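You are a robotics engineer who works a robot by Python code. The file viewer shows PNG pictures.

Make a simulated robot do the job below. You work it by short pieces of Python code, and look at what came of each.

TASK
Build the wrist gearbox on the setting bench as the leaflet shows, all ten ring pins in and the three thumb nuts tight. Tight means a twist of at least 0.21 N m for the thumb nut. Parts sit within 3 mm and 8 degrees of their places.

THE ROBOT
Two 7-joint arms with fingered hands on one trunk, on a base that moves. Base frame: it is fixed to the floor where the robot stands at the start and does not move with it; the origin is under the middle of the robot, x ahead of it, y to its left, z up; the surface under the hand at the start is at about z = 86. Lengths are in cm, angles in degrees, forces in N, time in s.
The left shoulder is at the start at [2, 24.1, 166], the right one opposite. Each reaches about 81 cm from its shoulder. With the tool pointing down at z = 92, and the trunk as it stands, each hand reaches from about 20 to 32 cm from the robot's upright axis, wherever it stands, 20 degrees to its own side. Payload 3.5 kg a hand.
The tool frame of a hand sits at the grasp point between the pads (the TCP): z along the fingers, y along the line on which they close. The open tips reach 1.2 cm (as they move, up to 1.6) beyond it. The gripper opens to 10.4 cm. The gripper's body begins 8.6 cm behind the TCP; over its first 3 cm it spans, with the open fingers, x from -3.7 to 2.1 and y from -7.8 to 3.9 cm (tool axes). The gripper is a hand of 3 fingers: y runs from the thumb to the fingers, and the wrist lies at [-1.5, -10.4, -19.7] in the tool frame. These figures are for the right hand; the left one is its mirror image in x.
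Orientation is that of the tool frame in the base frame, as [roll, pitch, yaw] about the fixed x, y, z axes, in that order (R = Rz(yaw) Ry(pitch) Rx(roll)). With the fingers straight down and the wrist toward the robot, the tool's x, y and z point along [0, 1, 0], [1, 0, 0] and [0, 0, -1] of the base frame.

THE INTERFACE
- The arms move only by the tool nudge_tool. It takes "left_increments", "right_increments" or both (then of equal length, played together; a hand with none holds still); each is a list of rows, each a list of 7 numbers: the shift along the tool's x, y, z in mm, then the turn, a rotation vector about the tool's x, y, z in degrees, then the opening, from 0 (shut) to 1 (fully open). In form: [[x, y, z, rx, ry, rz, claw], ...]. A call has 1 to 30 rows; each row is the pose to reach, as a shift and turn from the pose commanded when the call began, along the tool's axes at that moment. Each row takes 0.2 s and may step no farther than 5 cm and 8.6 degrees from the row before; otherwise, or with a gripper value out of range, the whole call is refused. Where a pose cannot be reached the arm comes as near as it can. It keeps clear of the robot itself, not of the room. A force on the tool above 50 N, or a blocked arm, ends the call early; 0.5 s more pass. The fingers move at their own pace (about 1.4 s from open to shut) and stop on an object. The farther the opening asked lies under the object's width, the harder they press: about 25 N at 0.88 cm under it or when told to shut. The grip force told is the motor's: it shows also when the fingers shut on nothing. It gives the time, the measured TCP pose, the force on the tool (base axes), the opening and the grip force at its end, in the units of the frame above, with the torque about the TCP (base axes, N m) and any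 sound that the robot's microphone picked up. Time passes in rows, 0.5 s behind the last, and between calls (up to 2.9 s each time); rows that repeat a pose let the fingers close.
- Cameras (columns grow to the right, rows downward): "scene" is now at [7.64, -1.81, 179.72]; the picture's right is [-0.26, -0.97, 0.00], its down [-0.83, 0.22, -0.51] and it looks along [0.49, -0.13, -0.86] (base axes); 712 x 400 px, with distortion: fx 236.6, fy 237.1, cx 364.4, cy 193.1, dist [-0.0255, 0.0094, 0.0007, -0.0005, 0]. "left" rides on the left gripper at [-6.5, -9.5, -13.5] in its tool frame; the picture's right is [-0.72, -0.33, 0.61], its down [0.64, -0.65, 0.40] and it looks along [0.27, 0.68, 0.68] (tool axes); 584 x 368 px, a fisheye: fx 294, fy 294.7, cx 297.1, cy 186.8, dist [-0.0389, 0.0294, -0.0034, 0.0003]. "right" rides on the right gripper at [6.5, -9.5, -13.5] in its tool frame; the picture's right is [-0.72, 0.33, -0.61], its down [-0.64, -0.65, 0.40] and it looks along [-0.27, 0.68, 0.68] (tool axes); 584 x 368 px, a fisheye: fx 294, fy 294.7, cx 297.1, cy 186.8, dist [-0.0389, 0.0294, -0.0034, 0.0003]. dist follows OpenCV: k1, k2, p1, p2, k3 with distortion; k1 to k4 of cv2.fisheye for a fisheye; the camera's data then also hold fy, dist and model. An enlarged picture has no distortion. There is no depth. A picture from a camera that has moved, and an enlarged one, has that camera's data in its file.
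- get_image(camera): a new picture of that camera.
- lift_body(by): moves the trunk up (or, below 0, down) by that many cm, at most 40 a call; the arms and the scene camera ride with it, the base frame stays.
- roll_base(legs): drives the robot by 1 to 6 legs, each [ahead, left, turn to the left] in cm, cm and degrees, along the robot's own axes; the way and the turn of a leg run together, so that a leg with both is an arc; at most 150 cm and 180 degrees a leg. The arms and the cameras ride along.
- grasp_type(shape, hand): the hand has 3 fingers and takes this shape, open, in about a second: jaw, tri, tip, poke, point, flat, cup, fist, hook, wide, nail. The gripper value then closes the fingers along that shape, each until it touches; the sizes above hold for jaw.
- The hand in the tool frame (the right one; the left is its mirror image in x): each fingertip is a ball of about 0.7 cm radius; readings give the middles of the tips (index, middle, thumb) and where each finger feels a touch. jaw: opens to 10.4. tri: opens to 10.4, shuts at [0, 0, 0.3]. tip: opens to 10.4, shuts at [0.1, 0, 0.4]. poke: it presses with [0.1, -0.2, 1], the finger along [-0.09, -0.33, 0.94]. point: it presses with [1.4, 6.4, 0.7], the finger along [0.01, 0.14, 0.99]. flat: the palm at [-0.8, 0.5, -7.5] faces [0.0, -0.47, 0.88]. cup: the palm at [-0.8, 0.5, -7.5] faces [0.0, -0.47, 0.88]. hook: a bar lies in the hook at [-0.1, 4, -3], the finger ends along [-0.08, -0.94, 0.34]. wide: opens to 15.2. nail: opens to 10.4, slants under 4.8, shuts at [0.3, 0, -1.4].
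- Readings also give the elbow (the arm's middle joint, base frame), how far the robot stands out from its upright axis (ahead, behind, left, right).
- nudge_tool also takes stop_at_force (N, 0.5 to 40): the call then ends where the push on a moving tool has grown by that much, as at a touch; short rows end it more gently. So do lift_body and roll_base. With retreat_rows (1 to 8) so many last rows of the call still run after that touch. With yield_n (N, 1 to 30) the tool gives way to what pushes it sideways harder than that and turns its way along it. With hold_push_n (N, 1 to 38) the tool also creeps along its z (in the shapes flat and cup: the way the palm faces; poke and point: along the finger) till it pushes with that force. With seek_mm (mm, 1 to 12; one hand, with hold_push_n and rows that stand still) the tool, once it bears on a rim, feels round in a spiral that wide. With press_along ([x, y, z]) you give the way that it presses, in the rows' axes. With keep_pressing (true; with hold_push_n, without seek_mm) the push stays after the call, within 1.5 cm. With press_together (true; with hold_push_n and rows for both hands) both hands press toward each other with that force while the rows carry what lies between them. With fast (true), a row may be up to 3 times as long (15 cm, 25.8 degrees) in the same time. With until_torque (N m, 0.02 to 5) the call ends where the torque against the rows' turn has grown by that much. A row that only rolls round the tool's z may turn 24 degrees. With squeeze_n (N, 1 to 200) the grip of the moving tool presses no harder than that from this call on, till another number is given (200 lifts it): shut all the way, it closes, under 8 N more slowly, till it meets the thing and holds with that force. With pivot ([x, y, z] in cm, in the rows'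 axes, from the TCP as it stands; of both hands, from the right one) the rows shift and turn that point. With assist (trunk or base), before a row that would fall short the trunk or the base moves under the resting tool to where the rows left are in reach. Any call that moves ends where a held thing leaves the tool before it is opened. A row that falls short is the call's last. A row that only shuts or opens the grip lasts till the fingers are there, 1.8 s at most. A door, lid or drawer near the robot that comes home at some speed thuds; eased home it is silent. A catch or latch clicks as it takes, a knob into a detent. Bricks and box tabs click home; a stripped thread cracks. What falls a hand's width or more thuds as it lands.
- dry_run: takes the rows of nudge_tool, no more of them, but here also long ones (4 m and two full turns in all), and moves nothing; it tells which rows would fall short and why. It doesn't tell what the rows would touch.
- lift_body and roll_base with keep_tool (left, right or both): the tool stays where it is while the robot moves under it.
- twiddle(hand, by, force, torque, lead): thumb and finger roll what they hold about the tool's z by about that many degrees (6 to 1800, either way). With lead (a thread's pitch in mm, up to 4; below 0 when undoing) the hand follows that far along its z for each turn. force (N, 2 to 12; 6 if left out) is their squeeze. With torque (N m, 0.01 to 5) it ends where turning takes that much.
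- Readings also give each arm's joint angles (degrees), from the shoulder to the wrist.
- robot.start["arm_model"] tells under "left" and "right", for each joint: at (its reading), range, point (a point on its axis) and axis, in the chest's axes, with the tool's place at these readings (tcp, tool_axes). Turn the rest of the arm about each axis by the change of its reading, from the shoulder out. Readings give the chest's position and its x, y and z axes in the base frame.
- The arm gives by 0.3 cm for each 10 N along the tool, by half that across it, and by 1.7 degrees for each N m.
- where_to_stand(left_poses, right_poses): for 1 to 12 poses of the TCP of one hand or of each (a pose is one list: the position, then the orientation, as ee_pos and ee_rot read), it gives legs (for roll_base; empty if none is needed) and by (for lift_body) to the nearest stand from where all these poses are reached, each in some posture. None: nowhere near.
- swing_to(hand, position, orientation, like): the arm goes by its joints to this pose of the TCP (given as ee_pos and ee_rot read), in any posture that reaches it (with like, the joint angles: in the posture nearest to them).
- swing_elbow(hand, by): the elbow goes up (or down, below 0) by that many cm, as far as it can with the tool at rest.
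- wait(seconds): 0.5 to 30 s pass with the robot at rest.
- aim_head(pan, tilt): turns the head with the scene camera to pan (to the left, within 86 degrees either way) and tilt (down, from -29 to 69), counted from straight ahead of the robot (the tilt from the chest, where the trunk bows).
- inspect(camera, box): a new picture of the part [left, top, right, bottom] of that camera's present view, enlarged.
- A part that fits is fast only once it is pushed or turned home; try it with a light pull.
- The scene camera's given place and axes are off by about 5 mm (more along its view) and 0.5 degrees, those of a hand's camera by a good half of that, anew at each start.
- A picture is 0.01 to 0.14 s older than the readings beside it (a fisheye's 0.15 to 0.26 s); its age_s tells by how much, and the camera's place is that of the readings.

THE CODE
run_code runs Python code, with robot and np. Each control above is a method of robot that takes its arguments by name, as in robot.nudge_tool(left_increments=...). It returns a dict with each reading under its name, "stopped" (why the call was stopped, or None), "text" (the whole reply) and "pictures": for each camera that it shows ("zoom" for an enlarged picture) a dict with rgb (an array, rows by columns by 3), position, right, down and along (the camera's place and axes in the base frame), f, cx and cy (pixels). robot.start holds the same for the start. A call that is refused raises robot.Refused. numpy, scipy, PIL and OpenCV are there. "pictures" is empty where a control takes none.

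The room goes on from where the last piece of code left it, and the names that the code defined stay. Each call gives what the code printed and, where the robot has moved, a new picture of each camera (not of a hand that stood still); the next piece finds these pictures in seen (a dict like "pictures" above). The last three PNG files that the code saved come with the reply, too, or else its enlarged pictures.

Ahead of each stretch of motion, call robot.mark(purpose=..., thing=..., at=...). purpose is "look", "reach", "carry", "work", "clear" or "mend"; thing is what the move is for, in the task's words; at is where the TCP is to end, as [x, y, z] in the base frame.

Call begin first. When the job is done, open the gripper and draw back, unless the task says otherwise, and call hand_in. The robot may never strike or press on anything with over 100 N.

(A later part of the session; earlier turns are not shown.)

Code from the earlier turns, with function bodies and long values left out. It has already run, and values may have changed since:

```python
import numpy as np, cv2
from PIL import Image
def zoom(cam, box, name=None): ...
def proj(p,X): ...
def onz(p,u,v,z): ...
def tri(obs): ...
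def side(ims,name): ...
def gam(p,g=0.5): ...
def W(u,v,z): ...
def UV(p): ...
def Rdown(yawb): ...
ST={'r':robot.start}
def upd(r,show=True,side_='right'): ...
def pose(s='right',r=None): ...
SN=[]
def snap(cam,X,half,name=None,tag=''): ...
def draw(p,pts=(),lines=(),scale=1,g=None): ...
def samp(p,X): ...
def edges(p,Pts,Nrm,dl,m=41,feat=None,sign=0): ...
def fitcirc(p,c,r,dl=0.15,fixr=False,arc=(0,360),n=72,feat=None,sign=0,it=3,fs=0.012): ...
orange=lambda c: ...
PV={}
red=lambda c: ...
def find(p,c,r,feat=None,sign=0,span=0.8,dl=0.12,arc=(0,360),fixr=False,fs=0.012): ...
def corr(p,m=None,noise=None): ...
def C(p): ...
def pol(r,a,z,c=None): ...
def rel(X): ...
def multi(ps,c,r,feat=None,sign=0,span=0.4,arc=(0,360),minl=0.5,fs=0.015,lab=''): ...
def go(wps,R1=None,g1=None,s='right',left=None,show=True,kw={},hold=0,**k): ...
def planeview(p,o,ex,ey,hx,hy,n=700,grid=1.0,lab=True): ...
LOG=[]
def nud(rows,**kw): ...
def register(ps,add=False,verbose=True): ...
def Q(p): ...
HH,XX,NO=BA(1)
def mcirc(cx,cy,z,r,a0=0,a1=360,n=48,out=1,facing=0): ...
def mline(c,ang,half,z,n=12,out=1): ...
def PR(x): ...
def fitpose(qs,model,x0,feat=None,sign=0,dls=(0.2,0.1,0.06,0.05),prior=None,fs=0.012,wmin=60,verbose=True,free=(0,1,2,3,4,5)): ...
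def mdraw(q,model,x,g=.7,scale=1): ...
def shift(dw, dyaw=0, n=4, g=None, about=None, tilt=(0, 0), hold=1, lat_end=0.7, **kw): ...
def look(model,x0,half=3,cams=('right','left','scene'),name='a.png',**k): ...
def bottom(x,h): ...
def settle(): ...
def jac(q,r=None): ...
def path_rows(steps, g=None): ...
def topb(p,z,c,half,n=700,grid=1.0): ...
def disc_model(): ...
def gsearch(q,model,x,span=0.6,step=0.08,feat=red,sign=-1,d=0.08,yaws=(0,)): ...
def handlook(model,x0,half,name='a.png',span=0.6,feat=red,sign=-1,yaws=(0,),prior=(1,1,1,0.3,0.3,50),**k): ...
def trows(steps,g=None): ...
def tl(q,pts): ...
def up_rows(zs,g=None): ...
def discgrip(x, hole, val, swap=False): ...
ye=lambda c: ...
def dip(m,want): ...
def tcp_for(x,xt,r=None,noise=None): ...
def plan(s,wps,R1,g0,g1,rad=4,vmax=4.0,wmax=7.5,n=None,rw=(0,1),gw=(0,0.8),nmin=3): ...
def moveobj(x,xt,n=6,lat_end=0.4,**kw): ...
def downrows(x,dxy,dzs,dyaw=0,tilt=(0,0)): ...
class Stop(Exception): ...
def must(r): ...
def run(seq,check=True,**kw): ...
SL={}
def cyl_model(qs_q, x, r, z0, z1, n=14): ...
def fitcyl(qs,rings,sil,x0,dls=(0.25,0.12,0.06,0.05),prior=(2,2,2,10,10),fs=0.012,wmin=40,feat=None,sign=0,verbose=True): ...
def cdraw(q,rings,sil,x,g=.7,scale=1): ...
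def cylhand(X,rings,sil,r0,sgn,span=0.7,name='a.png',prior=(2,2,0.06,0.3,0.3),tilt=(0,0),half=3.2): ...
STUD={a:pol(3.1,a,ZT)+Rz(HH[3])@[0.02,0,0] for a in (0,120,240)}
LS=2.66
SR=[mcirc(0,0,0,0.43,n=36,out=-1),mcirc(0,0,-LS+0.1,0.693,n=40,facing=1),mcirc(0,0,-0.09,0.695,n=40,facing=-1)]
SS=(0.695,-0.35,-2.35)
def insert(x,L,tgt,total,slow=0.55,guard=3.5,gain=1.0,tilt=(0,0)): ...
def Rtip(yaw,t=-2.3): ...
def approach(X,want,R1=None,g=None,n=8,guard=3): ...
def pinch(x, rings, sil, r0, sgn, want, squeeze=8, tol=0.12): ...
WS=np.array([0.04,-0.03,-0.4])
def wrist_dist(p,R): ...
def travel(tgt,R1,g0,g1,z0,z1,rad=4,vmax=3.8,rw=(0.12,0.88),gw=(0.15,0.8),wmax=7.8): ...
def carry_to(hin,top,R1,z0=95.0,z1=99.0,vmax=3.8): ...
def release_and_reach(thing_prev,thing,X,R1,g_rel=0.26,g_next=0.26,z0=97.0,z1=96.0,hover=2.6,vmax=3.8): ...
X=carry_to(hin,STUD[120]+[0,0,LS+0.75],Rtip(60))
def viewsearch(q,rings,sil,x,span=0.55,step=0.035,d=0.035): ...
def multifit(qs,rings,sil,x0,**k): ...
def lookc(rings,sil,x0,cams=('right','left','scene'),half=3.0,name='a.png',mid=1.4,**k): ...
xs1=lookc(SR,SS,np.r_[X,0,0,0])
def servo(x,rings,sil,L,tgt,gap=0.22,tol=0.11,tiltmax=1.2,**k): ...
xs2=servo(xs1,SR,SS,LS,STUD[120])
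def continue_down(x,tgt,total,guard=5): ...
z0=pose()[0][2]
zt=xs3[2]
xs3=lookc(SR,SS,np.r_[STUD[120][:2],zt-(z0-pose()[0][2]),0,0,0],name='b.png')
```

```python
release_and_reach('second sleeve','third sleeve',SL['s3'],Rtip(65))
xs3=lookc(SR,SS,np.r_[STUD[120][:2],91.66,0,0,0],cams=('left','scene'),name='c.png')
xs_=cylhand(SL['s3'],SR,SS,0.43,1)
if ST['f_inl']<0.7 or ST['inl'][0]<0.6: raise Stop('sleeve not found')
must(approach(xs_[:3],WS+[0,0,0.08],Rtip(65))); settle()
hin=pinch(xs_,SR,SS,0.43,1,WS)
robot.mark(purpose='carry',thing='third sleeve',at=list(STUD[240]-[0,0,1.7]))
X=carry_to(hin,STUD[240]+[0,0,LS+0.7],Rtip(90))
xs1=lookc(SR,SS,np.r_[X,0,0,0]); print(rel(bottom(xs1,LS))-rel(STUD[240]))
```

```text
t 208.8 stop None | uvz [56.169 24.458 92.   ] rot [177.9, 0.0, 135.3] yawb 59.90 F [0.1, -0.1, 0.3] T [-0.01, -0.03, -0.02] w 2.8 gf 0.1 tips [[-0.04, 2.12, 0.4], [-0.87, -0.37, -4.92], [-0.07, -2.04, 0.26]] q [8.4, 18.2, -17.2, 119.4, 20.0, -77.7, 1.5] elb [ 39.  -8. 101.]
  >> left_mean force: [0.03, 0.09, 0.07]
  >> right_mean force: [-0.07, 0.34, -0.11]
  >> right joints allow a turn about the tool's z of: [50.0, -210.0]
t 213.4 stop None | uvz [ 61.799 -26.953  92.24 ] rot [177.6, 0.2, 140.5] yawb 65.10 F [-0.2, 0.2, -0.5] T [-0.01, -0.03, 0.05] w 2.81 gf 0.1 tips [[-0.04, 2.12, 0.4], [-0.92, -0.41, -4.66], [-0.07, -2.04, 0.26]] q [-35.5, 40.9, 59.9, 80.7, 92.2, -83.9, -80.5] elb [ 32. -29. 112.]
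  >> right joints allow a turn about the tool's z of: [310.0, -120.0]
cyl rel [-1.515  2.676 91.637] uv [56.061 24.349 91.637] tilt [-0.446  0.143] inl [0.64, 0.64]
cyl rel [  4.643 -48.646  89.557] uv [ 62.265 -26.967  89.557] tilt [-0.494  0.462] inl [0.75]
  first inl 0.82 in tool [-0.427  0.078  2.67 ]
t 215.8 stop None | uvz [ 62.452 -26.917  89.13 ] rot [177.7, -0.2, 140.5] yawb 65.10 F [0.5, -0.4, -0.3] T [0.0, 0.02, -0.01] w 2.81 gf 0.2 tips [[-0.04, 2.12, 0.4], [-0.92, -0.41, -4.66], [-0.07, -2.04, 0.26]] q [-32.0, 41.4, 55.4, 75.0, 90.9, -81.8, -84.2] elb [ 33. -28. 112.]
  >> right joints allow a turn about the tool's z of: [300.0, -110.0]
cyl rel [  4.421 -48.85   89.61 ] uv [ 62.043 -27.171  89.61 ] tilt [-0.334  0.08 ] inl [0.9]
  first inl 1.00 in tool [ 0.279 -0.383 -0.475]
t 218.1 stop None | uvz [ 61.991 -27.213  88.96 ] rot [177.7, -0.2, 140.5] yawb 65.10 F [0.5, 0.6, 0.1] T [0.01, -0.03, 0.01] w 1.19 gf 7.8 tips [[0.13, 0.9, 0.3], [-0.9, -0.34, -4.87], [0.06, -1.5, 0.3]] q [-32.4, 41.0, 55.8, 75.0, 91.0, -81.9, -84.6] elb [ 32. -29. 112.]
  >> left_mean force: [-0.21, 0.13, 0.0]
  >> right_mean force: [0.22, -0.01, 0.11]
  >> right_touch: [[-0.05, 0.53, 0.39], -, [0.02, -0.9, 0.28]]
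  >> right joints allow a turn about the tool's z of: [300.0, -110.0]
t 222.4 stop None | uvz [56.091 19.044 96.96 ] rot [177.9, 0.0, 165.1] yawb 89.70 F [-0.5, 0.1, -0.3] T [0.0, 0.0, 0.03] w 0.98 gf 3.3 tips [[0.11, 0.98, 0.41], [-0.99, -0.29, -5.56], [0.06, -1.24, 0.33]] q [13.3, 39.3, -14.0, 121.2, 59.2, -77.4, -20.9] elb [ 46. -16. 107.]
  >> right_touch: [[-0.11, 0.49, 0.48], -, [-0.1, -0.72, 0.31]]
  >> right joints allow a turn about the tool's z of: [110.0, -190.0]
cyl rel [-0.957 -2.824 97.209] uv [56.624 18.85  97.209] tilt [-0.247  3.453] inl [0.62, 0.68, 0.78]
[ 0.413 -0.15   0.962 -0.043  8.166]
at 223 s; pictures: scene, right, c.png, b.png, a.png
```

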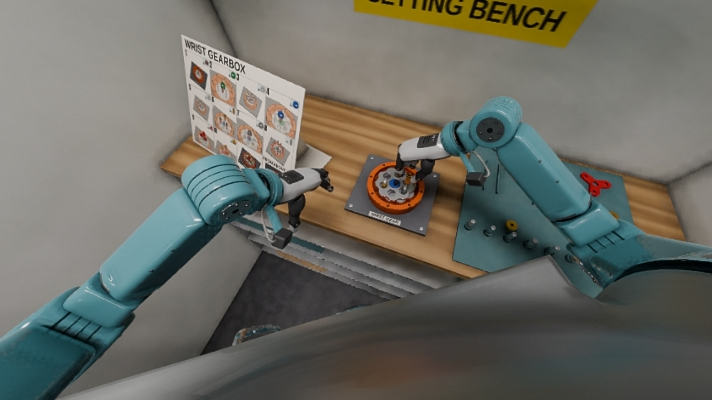

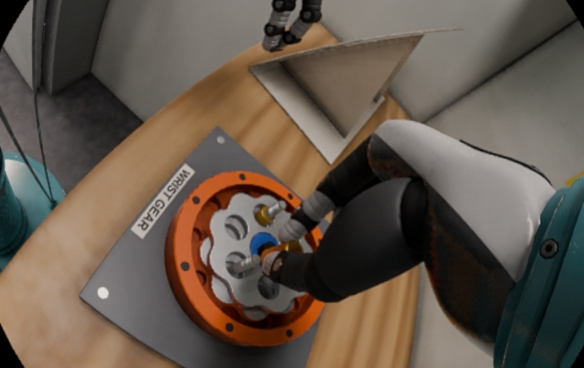

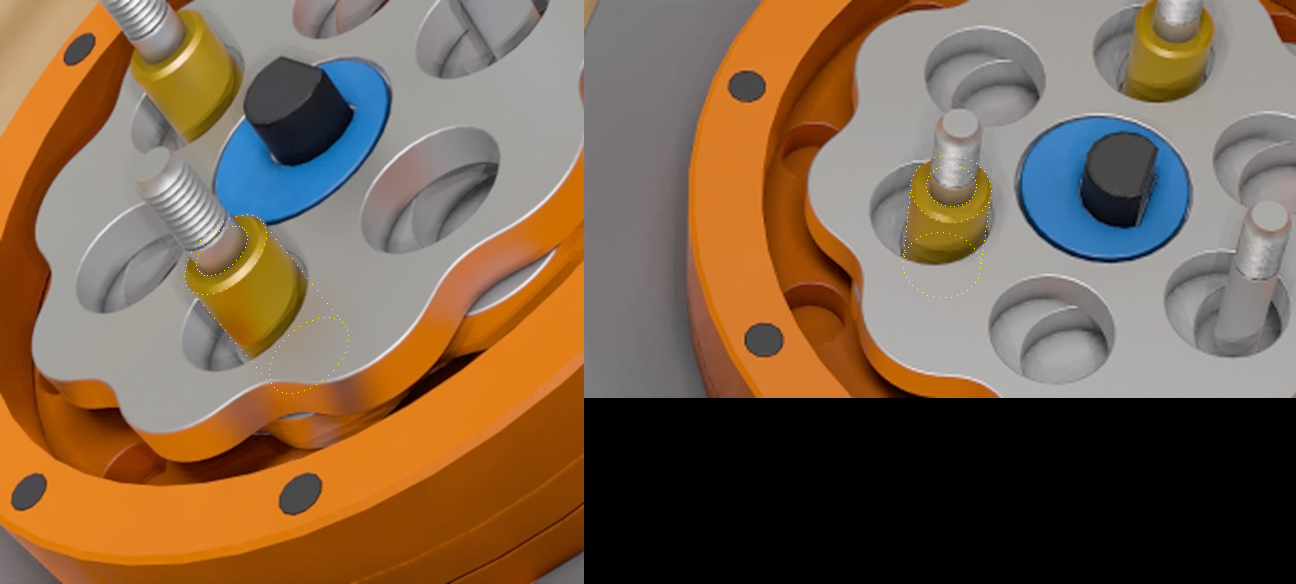

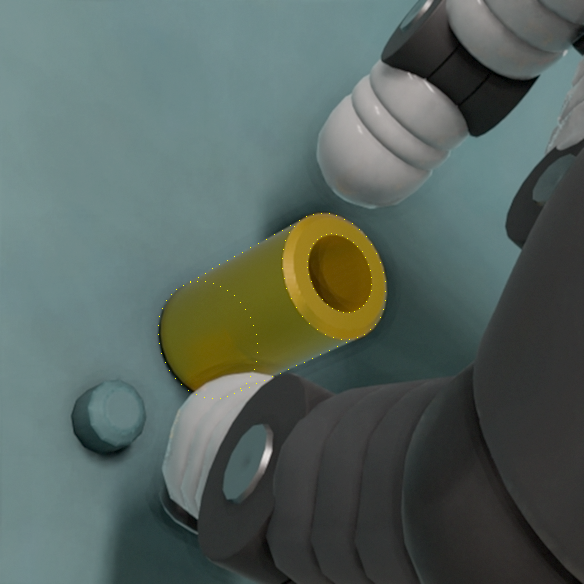

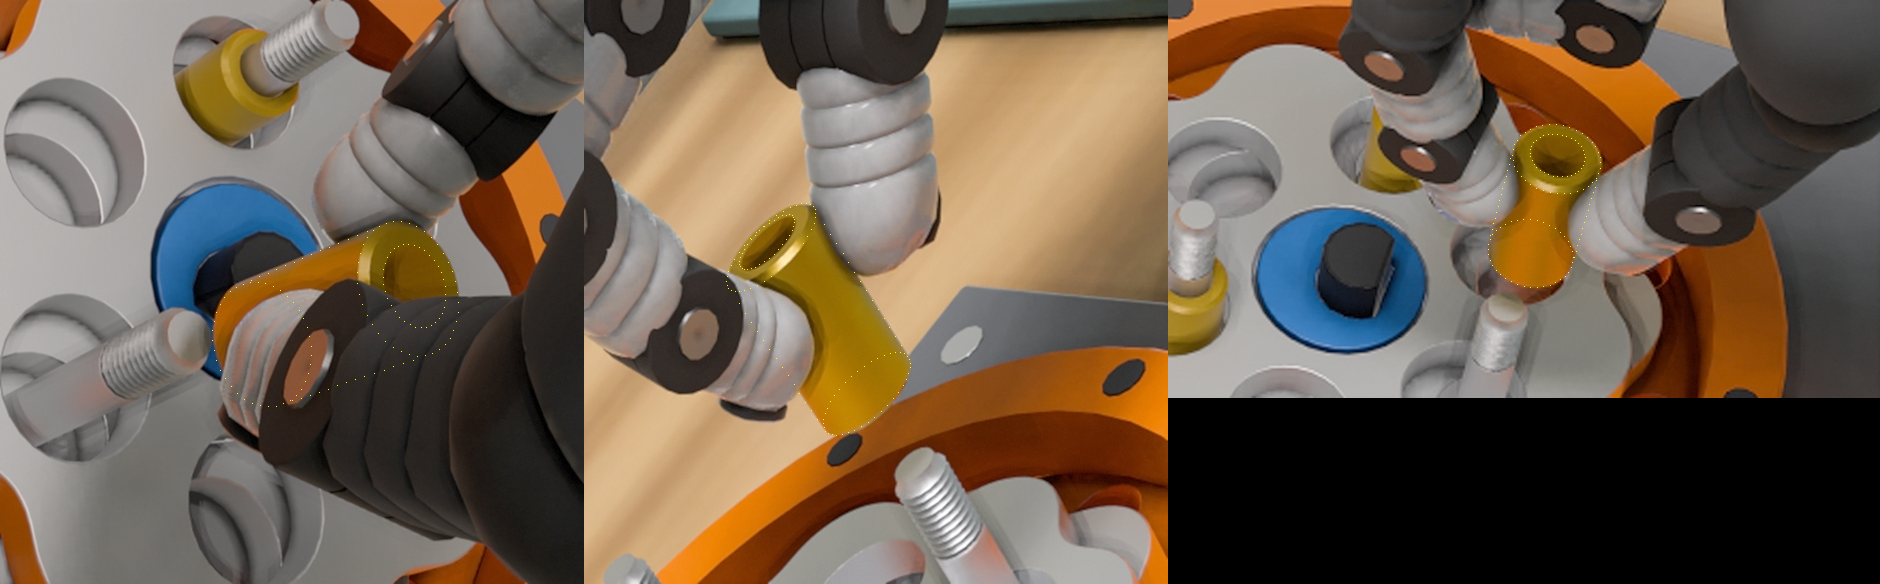

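```python
import inspect as _i
robot.mark(purpose='carry',thing='third sleeve',at=list(STUD[240]+[0,0,-1.0]))
xs2=servo(xs1,SR,SS,LS,STUD[240])
print(rel(xs2[:3]),xs2[3:], rel(bottom(xs2,LS))-rel(STUD[240]))
```

```text
t 223.9 stop None | uvz [55.533 19.281 96.19 ] rot [177.2, 3.3, 165.6] yawb 90.20 F [-0.4, -1.0, 0.0] T [0.0, -0.01, -0.02] w 0.98 gf 3.4 tips [[0.11, 0.98, 0.41], [-0.85, -0.26, -5.37], [0.06, -1.24, 0.33]] q [10.7, 39.1, -14.8, 123.5, 55.1, -74.7, -21.6] elb [ 45. -16. 106.]
  >> right_touch: [[-0.14, 0.5, 0.47], -, [-0.02, -0.62, 0.32]]
  >> right joints allow a turn about the tool's z of: [110.0, -200.0]
cyl rel [-1.546 -2.598 96.474] uv [56.035 19.076 96.474] tilt [0.596 0.207] inl [0.65, 0.77, 0.72]
   bottom-target [-0.025  0.115  0.222]
t 225.3 stop None | uvz [55.58  18.942 96.16 ] rot [177.3, 3.3, 165.6] yawb 90.20 F [1.1, -0.6, -0.7] T [0.03, 0.0, 0.02] w 0.98 gf 4.0 tips [[0.11, 0.98, 0.41], [-0.85, -0.26, -5.37], [0.06, -1.24, 0.33]] q [10.4, 39.3, -14.6, 123.6, 55.3, -74.5, -21.8] elb [ 45. -16. 106.]
  >> right_touch: [[-0.09, 0.53, 0.42], -, [-0.11, -0.77, 0.22]]
  >> right joints allow a turn about the tool's z of: [110.0, -200.0]
cyl rel [-1.533 -2.754 96.454] uv [56.049 18.919 96.454] tilt [0.99  0.891] inl [0.74, 0.76, 0.72]
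   bottom-target [-0.044 -0.024  0.202]
[  -1.533   -2.754   96.454    3.152 -119.093] [1.182 0.614 0.   ] [-0.044 -0.024  0.202  0.042 -0.484]
at 226 s; pictures: scene, right, a.png
```

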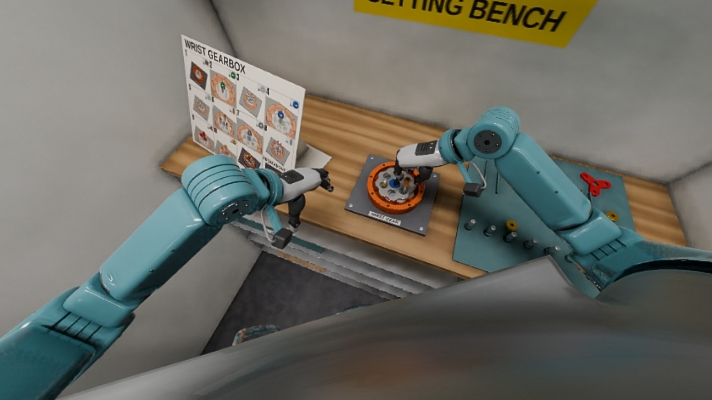

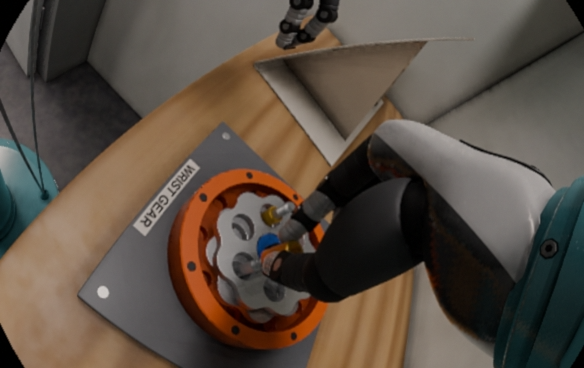

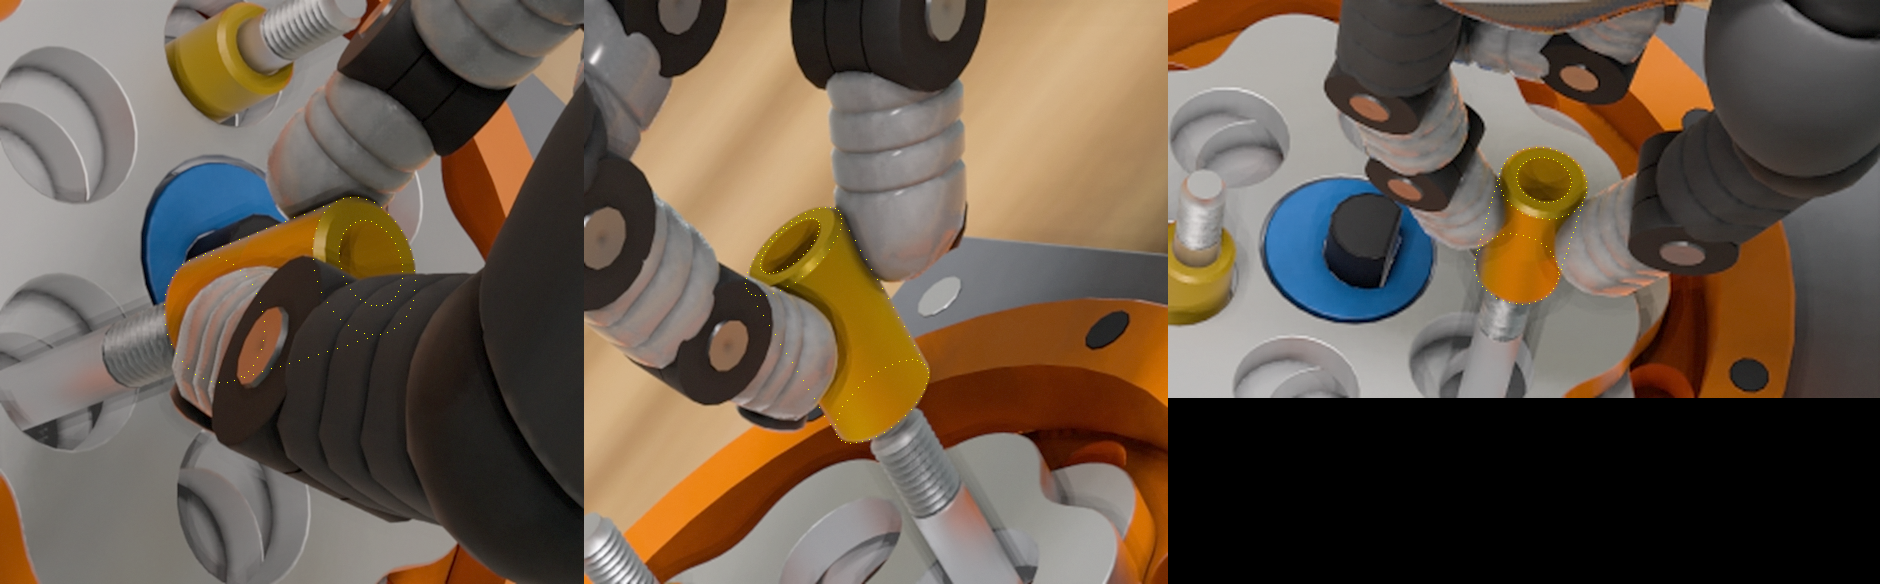

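```python
r=insert(xs2,LS,STUD[240],xs2[2]-92.45); settle()
xs3=lookc(SR,SS,np.r_[STUD[240][:2],xs2[2]-(96.16-pose()[0][2]),0,0,0])
print(rel(xs3[:3]),xs3[3:], rel(bottom(xs3,LS))-rel(STUD[240]))
```

```text
t 229.9 stop None | uvz [55.536 19.033 92.14 ] rot [177.3, 3.3, 165.6] yawb 90.20 F [-2.0, -0.2, 0.0] T [-0.03, 0.02, -0.03] w 0.97 gf 3.5 tips [[0.11, 0.98, 0.41], [-0.85, -0.26, -5.37], [0.06, -1.3, 0.28]] q [7.5, 38.1, -16.4, 118.8, 53.3, -68.8, -26.1] elb [ 43. -17. 106.]
  >> right_touch: [[-0.13, 0.53, 0.41], -, [-0.14, -0.8, 0.29]]
  >> right joints allow a turn about the tool's z of: [80.0, -200.0]
cyl rel [-1.503 -2.707 92.606] uv [56.078 18.966 92.606] tilt [0.299 0.202] inl [0.64, 0.67, 0.43]
[  -1.503   -2.707   92.606    3.097 -119.036] [0.34  0.121 0.   ] [ 0.018 -0.009 -3.646 -0.001  0.366]
at 230 s; pictures: scene, right, a.png
```

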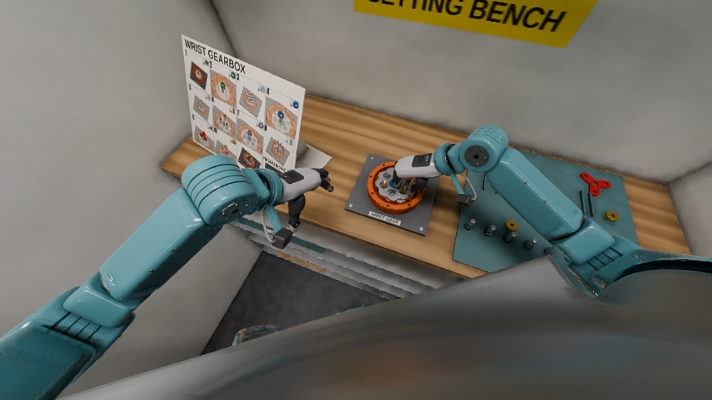

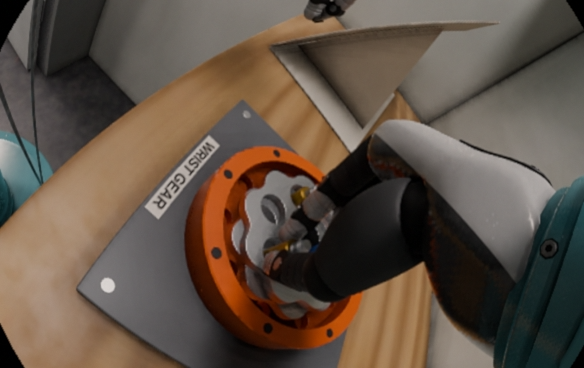

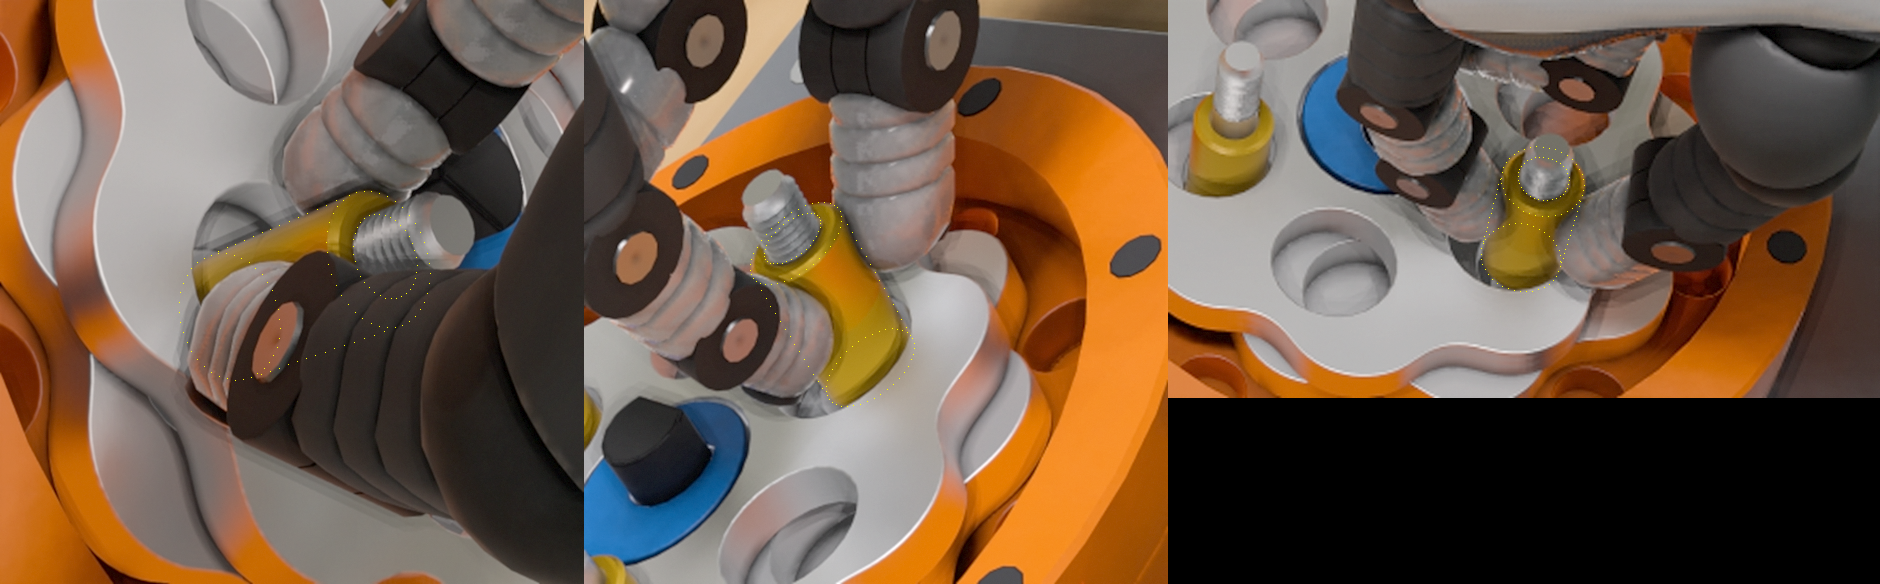

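```python
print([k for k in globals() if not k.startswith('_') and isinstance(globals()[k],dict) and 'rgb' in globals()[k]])
print(type(PV), list(PV.keys()) if isinstance(PV,dict) else len(PV))
print({k:UV(v) for k,v in XX.items()})
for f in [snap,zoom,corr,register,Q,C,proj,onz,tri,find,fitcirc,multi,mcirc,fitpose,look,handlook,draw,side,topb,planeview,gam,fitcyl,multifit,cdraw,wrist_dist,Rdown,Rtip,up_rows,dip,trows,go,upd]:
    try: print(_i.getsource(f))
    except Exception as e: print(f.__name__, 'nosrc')
```

```text
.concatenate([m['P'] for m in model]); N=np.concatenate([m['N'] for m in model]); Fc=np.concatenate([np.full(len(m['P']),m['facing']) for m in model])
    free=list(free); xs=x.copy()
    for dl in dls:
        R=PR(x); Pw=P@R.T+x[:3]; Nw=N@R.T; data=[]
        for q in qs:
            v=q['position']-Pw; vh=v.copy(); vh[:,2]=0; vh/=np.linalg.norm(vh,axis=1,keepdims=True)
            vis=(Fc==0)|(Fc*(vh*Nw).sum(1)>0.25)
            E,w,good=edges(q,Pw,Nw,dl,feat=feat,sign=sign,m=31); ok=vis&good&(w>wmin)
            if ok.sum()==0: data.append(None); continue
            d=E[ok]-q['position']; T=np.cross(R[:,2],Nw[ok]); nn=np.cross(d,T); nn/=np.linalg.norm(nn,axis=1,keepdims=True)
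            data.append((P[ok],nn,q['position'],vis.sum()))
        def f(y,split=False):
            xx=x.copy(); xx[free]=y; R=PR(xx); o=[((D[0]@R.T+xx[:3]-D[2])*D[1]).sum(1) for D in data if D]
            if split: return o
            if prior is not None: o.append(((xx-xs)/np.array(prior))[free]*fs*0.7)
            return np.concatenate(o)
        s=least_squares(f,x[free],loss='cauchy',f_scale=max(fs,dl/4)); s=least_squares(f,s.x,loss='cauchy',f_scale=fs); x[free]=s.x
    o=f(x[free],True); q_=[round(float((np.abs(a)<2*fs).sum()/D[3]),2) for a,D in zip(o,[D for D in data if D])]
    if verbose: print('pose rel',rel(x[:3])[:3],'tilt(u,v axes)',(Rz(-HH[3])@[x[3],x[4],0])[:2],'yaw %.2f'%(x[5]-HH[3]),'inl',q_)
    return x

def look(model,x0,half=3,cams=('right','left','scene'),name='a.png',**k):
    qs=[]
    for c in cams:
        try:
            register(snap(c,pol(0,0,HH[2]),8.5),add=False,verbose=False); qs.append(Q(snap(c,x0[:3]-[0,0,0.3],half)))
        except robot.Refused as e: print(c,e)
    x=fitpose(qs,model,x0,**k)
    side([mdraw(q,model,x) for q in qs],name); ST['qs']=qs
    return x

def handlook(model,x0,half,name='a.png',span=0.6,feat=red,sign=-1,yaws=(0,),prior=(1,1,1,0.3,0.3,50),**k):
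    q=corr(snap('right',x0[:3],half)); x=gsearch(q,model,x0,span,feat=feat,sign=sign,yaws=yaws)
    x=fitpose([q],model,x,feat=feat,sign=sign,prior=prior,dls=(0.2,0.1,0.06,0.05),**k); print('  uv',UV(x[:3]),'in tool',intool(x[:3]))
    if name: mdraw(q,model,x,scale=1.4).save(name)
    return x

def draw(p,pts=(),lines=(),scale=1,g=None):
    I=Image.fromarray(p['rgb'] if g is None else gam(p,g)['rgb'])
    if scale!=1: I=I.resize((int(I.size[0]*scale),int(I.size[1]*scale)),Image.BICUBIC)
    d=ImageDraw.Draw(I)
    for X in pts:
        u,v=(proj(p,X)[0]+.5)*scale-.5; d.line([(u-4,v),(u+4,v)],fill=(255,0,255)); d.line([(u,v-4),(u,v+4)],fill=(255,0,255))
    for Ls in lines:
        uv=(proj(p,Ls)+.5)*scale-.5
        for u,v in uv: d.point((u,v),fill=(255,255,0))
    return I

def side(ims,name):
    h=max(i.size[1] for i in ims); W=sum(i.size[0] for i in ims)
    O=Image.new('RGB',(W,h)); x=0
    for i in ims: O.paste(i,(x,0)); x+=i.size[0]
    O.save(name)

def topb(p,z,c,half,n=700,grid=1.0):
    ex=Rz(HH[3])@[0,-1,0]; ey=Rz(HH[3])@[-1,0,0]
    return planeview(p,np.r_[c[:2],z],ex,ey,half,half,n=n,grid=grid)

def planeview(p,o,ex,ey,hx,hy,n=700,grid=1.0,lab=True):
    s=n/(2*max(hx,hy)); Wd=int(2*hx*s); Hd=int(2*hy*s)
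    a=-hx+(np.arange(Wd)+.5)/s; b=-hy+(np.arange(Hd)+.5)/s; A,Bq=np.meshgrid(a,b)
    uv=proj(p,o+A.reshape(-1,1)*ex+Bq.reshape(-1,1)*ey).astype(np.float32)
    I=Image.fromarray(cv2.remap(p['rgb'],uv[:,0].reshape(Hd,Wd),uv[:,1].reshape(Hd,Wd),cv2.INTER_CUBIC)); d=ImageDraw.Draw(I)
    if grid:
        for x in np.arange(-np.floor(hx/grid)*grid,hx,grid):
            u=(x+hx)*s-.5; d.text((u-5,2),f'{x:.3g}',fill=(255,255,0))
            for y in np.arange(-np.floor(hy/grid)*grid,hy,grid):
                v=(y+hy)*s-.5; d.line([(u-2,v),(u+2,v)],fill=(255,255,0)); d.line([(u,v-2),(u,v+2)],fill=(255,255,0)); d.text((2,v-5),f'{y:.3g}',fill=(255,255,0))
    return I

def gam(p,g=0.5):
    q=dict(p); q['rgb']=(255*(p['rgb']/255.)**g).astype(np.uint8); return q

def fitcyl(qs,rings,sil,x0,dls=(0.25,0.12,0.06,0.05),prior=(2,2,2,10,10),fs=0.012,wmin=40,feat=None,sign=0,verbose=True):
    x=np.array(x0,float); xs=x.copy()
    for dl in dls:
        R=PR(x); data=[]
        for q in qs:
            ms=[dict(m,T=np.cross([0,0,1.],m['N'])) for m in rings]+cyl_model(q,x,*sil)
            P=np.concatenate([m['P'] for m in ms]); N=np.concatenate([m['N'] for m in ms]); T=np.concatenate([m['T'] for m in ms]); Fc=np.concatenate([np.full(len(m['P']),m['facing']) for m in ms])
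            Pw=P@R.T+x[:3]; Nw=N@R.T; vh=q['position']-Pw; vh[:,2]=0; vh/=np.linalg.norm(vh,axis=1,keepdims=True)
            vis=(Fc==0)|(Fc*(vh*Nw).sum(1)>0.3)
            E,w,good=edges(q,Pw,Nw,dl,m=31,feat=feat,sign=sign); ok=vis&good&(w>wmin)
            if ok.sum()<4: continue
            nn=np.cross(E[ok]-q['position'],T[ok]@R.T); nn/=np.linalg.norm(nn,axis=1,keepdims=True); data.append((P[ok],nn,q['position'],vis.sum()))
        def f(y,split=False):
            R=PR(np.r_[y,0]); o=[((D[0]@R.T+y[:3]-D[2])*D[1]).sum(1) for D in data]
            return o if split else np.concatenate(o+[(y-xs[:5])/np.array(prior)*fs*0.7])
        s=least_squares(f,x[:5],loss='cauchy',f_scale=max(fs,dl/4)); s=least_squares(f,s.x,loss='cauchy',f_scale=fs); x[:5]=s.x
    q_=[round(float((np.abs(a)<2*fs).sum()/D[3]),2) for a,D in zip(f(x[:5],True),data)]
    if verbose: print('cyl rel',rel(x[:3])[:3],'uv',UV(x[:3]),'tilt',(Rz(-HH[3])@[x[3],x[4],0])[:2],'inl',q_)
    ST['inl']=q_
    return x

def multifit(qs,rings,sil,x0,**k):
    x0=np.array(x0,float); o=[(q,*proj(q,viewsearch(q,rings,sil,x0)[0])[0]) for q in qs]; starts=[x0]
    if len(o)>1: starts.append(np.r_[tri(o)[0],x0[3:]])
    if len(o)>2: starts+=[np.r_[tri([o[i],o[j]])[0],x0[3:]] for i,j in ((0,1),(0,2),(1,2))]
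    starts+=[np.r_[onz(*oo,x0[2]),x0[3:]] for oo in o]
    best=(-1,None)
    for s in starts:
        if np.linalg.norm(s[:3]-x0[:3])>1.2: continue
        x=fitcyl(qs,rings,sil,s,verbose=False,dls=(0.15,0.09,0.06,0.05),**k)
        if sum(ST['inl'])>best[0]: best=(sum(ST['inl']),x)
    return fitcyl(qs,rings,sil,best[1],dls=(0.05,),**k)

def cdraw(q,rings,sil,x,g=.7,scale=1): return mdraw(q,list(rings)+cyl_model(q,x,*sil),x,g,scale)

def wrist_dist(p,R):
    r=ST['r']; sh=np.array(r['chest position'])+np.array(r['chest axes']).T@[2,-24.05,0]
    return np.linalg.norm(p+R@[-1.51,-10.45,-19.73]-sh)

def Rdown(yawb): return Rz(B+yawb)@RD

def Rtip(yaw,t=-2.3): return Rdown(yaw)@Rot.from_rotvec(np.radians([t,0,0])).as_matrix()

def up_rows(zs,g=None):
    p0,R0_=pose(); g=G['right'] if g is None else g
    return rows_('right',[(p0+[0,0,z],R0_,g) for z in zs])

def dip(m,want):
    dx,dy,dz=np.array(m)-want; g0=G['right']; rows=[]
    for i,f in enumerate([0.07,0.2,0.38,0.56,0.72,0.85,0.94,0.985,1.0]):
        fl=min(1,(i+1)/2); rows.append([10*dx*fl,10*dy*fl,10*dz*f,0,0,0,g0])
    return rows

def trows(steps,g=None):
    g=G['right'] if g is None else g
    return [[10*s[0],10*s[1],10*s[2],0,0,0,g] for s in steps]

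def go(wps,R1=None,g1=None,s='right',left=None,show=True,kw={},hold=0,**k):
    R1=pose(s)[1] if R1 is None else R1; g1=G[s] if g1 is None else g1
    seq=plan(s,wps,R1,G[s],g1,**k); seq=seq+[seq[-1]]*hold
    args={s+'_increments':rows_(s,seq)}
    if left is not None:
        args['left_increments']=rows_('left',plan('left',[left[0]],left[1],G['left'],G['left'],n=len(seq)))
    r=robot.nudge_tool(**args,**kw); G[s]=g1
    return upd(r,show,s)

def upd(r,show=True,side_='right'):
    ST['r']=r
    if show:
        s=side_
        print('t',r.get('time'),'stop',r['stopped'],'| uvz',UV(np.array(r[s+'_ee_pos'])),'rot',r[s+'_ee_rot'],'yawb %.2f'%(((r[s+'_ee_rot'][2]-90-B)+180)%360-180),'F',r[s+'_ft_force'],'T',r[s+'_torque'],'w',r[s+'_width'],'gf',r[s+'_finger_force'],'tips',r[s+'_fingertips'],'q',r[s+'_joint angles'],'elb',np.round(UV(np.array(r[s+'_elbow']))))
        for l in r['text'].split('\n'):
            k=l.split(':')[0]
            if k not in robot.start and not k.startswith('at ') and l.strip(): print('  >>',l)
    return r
at 230 s; pictures: none, as the robot has not moved
```

```python
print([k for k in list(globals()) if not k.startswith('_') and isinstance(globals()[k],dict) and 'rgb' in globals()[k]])
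print(type(PV), list(PV.keys()) if isinstance(PV,dict) else len(PV))
print({k:UV(v) for k,v in XX.items()})
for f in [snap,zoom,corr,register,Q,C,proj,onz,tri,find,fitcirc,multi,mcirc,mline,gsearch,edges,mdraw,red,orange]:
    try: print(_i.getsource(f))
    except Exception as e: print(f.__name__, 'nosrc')
```

```text
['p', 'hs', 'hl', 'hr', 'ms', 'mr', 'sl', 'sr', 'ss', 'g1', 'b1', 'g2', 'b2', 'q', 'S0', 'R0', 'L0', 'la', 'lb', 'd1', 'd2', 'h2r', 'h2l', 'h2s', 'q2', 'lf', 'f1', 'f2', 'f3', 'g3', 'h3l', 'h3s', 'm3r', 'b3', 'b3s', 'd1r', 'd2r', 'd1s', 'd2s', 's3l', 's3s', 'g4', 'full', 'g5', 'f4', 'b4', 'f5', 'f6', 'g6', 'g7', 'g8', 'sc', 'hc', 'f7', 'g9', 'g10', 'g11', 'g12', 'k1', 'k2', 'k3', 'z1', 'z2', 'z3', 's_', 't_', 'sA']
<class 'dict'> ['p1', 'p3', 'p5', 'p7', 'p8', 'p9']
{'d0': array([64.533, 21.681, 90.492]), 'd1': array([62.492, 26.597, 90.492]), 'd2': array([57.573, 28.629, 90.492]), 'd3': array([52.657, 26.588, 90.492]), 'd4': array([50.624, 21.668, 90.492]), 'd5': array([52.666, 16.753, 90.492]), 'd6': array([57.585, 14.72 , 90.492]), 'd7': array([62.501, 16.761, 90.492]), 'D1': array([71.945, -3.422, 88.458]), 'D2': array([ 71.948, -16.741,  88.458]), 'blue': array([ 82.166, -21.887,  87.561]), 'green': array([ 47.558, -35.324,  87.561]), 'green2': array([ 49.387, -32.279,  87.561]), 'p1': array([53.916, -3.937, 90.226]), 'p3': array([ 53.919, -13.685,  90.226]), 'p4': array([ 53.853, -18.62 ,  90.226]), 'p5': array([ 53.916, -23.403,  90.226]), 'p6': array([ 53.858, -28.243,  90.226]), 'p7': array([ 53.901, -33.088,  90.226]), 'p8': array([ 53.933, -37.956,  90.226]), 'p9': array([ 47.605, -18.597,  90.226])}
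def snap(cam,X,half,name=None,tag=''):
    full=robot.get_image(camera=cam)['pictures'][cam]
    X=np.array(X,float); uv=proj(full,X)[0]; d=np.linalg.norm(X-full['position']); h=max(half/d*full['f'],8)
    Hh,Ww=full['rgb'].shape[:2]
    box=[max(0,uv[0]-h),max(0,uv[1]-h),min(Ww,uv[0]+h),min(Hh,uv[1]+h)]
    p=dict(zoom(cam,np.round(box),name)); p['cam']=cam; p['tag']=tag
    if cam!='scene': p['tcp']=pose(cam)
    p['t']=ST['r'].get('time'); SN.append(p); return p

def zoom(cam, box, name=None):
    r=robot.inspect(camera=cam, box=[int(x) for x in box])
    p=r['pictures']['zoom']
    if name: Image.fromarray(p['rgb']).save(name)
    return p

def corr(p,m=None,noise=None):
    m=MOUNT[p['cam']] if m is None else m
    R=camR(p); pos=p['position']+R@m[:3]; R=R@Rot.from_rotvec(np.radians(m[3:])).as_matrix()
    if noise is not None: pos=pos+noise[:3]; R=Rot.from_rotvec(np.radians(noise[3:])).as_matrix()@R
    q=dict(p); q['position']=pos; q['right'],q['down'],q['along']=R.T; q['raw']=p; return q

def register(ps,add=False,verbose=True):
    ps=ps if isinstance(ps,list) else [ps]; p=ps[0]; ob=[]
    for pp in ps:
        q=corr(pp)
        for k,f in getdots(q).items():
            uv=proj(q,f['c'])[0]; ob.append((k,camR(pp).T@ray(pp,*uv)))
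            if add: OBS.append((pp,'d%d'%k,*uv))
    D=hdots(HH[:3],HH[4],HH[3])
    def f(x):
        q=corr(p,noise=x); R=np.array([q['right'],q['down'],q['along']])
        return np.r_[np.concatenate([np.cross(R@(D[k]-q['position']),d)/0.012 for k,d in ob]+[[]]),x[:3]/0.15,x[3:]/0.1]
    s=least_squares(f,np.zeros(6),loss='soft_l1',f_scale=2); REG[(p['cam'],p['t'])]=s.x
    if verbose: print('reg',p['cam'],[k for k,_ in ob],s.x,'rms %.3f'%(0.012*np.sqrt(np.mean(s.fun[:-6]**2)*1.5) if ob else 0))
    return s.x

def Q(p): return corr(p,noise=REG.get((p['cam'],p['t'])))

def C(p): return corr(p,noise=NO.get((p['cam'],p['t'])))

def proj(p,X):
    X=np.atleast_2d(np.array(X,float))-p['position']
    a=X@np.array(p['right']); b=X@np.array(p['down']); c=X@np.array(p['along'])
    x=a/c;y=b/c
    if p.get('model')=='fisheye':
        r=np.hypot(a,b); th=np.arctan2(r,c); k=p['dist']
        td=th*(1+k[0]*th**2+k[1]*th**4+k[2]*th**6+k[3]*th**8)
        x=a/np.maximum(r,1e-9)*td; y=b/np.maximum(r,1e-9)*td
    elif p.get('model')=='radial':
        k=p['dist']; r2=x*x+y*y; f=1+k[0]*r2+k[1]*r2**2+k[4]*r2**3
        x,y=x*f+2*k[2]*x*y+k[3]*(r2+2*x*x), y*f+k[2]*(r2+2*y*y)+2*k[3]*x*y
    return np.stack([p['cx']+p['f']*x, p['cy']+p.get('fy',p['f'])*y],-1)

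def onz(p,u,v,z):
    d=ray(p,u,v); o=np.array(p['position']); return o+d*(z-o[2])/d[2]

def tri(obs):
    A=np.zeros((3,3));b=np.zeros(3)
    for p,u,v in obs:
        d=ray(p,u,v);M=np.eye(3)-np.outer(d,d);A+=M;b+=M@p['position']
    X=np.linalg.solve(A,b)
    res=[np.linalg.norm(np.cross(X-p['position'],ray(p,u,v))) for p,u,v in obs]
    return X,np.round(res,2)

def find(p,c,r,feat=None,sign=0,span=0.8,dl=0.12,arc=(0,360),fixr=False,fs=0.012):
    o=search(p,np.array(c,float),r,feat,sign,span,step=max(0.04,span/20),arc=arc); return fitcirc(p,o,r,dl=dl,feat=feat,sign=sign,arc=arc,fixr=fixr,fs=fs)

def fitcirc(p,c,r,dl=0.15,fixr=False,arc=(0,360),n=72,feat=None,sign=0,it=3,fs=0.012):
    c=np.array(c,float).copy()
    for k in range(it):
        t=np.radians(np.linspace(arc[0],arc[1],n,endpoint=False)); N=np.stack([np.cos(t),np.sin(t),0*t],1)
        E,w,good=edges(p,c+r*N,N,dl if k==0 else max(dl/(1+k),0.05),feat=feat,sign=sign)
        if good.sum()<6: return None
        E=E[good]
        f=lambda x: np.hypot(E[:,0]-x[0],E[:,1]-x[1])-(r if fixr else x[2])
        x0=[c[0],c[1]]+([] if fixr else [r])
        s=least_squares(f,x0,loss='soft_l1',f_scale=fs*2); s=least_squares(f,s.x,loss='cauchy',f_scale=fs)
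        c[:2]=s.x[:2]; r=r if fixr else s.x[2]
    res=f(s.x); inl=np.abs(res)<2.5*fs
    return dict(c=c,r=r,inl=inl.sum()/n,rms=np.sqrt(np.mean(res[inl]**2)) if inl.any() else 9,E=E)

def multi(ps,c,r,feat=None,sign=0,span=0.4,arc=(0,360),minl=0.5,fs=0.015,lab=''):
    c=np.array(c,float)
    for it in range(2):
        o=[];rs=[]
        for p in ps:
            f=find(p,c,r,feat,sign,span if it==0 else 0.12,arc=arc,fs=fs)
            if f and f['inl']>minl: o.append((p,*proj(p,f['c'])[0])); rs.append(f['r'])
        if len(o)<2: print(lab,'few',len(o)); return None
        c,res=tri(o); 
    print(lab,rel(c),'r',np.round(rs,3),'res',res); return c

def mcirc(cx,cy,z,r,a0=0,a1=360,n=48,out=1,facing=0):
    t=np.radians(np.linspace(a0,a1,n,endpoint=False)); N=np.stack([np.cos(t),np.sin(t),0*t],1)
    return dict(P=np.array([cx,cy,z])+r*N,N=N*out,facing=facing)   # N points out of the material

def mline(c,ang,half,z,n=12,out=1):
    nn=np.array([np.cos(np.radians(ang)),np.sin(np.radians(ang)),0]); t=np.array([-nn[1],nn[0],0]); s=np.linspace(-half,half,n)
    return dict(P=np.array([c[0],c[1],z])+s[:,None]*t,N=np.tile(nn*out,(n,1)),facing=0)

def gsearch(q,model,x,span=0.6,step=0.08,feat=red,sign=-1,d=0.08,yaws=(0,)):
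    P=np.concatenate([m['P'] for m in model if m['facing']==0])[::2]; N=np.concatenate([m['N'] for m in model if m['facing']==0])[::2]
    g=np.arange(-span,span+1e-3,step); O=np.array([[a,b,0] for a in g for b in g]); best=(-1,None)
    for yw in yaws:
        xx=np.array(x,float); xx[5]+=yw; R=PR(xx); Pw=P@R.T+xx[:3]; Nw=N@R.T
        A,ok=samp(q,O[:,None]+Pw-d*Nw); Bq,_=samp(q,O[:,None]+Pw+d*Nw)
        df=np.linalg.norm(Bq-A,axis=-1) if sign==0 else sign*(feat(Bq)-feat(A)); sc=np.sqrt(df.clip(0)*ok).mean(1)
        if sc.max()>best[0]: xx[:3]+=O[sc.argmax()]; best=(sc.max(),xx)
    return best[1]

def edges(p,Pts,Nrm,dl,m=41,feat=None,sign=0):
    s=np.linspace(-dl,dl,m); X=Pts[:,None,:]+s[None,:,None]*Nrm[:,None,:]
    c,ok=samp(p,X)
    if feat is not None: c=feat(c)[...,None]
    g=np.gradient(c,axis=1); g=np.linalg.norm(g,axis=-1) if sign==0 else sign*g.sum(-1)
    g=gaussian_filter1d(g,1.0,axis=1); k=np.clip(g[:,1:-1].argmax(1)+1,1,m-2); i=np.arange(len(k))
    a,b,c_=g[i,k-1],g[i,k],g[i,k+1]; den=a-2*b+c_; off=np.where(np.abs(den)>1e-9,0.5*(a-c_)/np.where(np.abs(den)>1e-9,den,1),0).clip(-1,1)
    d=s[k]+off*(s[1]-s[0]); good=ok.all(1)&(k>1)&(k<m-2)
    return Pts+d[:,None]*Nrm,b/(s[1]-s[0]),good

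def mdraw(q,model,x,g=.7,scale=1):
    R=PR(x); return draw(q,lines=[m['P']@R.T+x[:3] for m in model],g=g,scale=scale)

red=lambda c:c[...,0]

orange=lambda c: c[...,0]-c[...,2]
at 230 s; pictures: none, as the robot has not moved
```

```python
Xb=W(83.3,-4.3,87.3)
def cands(X,margin=10,lst=None):
    out=[]
    for i,p in enumerate(SN if lst is None else lst):
        try: q=C(p)
        except Exception as e: continue
        d=X-q['position']
        if d@q['along']<=0: continue
        uv=proj(q,X)[0]; H_,W_=p['rgb'].shape[:2]
        if margin<uv[0]<W_-margin and margin<uv[1]<H_-margin:
            out.append((q['f']/np.linalg.norm(d),i,p['cam'],p['t'],np.round(UV(q['position']),1)))
    return sorted(out,key=lambda a:-a[0])
for c in cands(Xb): print(c)
print(len(SN),len(LOG))
print(LOG[-1][3]['pictures'].keys())
```

```text
(np.float64(74.64227237377864), 216, 'right', 173.6, array([ 69.6,  -7.2, 102.7]))
(np.float64(72.48364844758169), 215, 'right', 171.2, array([ 70.6,  -6.9, 105.4]))
(np.float64(67.95960388012499), 212, 'right', 171.2, array([ 70.6,  -6.9, 105.4]))
(np.float64(41.64270950702897), 214, 'scene', 171.2, array([ 22.4,  17.5, 143.2]))
(np.float64(41.64089689662561), 211, 'scene', 166.6, array([ 22.4,  17.5, 143.1]))
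(np.float64(26.788287263189336), 98, 'right', 53.6, array([ 60. ,  -1.1, 107.2]))
(np.float64(25.256487038495322), 106, 'right', 64.3, array([ 59.9,  -0.9, 103.5]))
(np.float64(25.041028476065783), 99, 'right', 56.1, array([ 60.3,  -0.8, 103.5]))
(np.float64(24.789274736114805), 112, 'scene', 72.0, array([ 22.4,  17.5, 143.1]))
(np.float64(24.783167900455446), 105, 'scene', 63.1, array([ 22.4,  17.5, 143.1]))
(np.float64(24.704372836981886), 114, 'right', 78.7, array([ 64.5,   3.6, 104. ]))
(np.float64(24.414592192094748), 101, 'right', 59.0, array([ 59.9,  -0.9, 101.9]))
(np.float64(24.24781124713705), 103, 'right', 61.0, array([ 59.8,  -1. , 102. ]))
(np.float64(23.969040730376918), 116, 'right', 81.4, array([ 64.9,   3.7, 101.9]))
(np.float64(23.907185938907954), 117, 'right', 83.6, array([ 64.8,   3.6, 102. ]))
(np.float64(23.822202355887356), 109, 'right', 67.2, array([ 59.3,  -1.4, 101.3]))
(np.float64(23.74396580292674), 113, 'right', 74.5, array([ 59.2,  -1.2, 101.3]))
(np.float64(23.66042370598293), 110, 'right', 69.8, array([ 59. ,  -1.2, 101.2]))
(np.float64(23.652108567584236), 111, 'right', 72.0, array([ 59.1,  -1.2, 102.2]))
(np.float64(23.444767914835523), 118, 'right', 85.6, array([ 64.6,   3.8, 103.9]))
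(np.float64(23.072981972006268), 119, 'right', 86.4, array([ 64.6,   3.8, 103.8]))
(np.float64(22.842633813814015), 104, 'right', 63.1, array([ 59.9,  -0.9, 103.5]))
(np.float64(21.81126008159751), 115, 'scene', 78.7, array([ 22.4,  17.5, 143.1]))
(np.float64(6.81661494099757), 9, 'right', 11.4, array([ 37. , -31.1, 108.5]))
301 67
dict_keys([])
at 230 s; pictures: none, as the robot has not moved
```

```python
ims=[]
for i in [216,215,212,214,98]:
    q=C(SN[i]); uv=proj(q,Xb)[0]; h=2.4*q['f']/np.linalg.norm(Xb-q['position'])
    I=Image.fromarray(gam(q,0.7)['rgb']).crop((int(uv[0]-h),int(uv[1]-h),int(uv[0]+h),int(uv[1]+h))).resize((450,450),Image.BICUBIC); ims.append(I)
side(ims[:4],'a.png')
side([topb(gam(C(SN[i]),.7),87.5,Xb,2.4,n=450) for i in [216,215,214,98]],'b.png')
s_=snap('scene',Xb,5,'c.png')
```

```text
at 230 s; pictures: a.png, b.png, c.png
```

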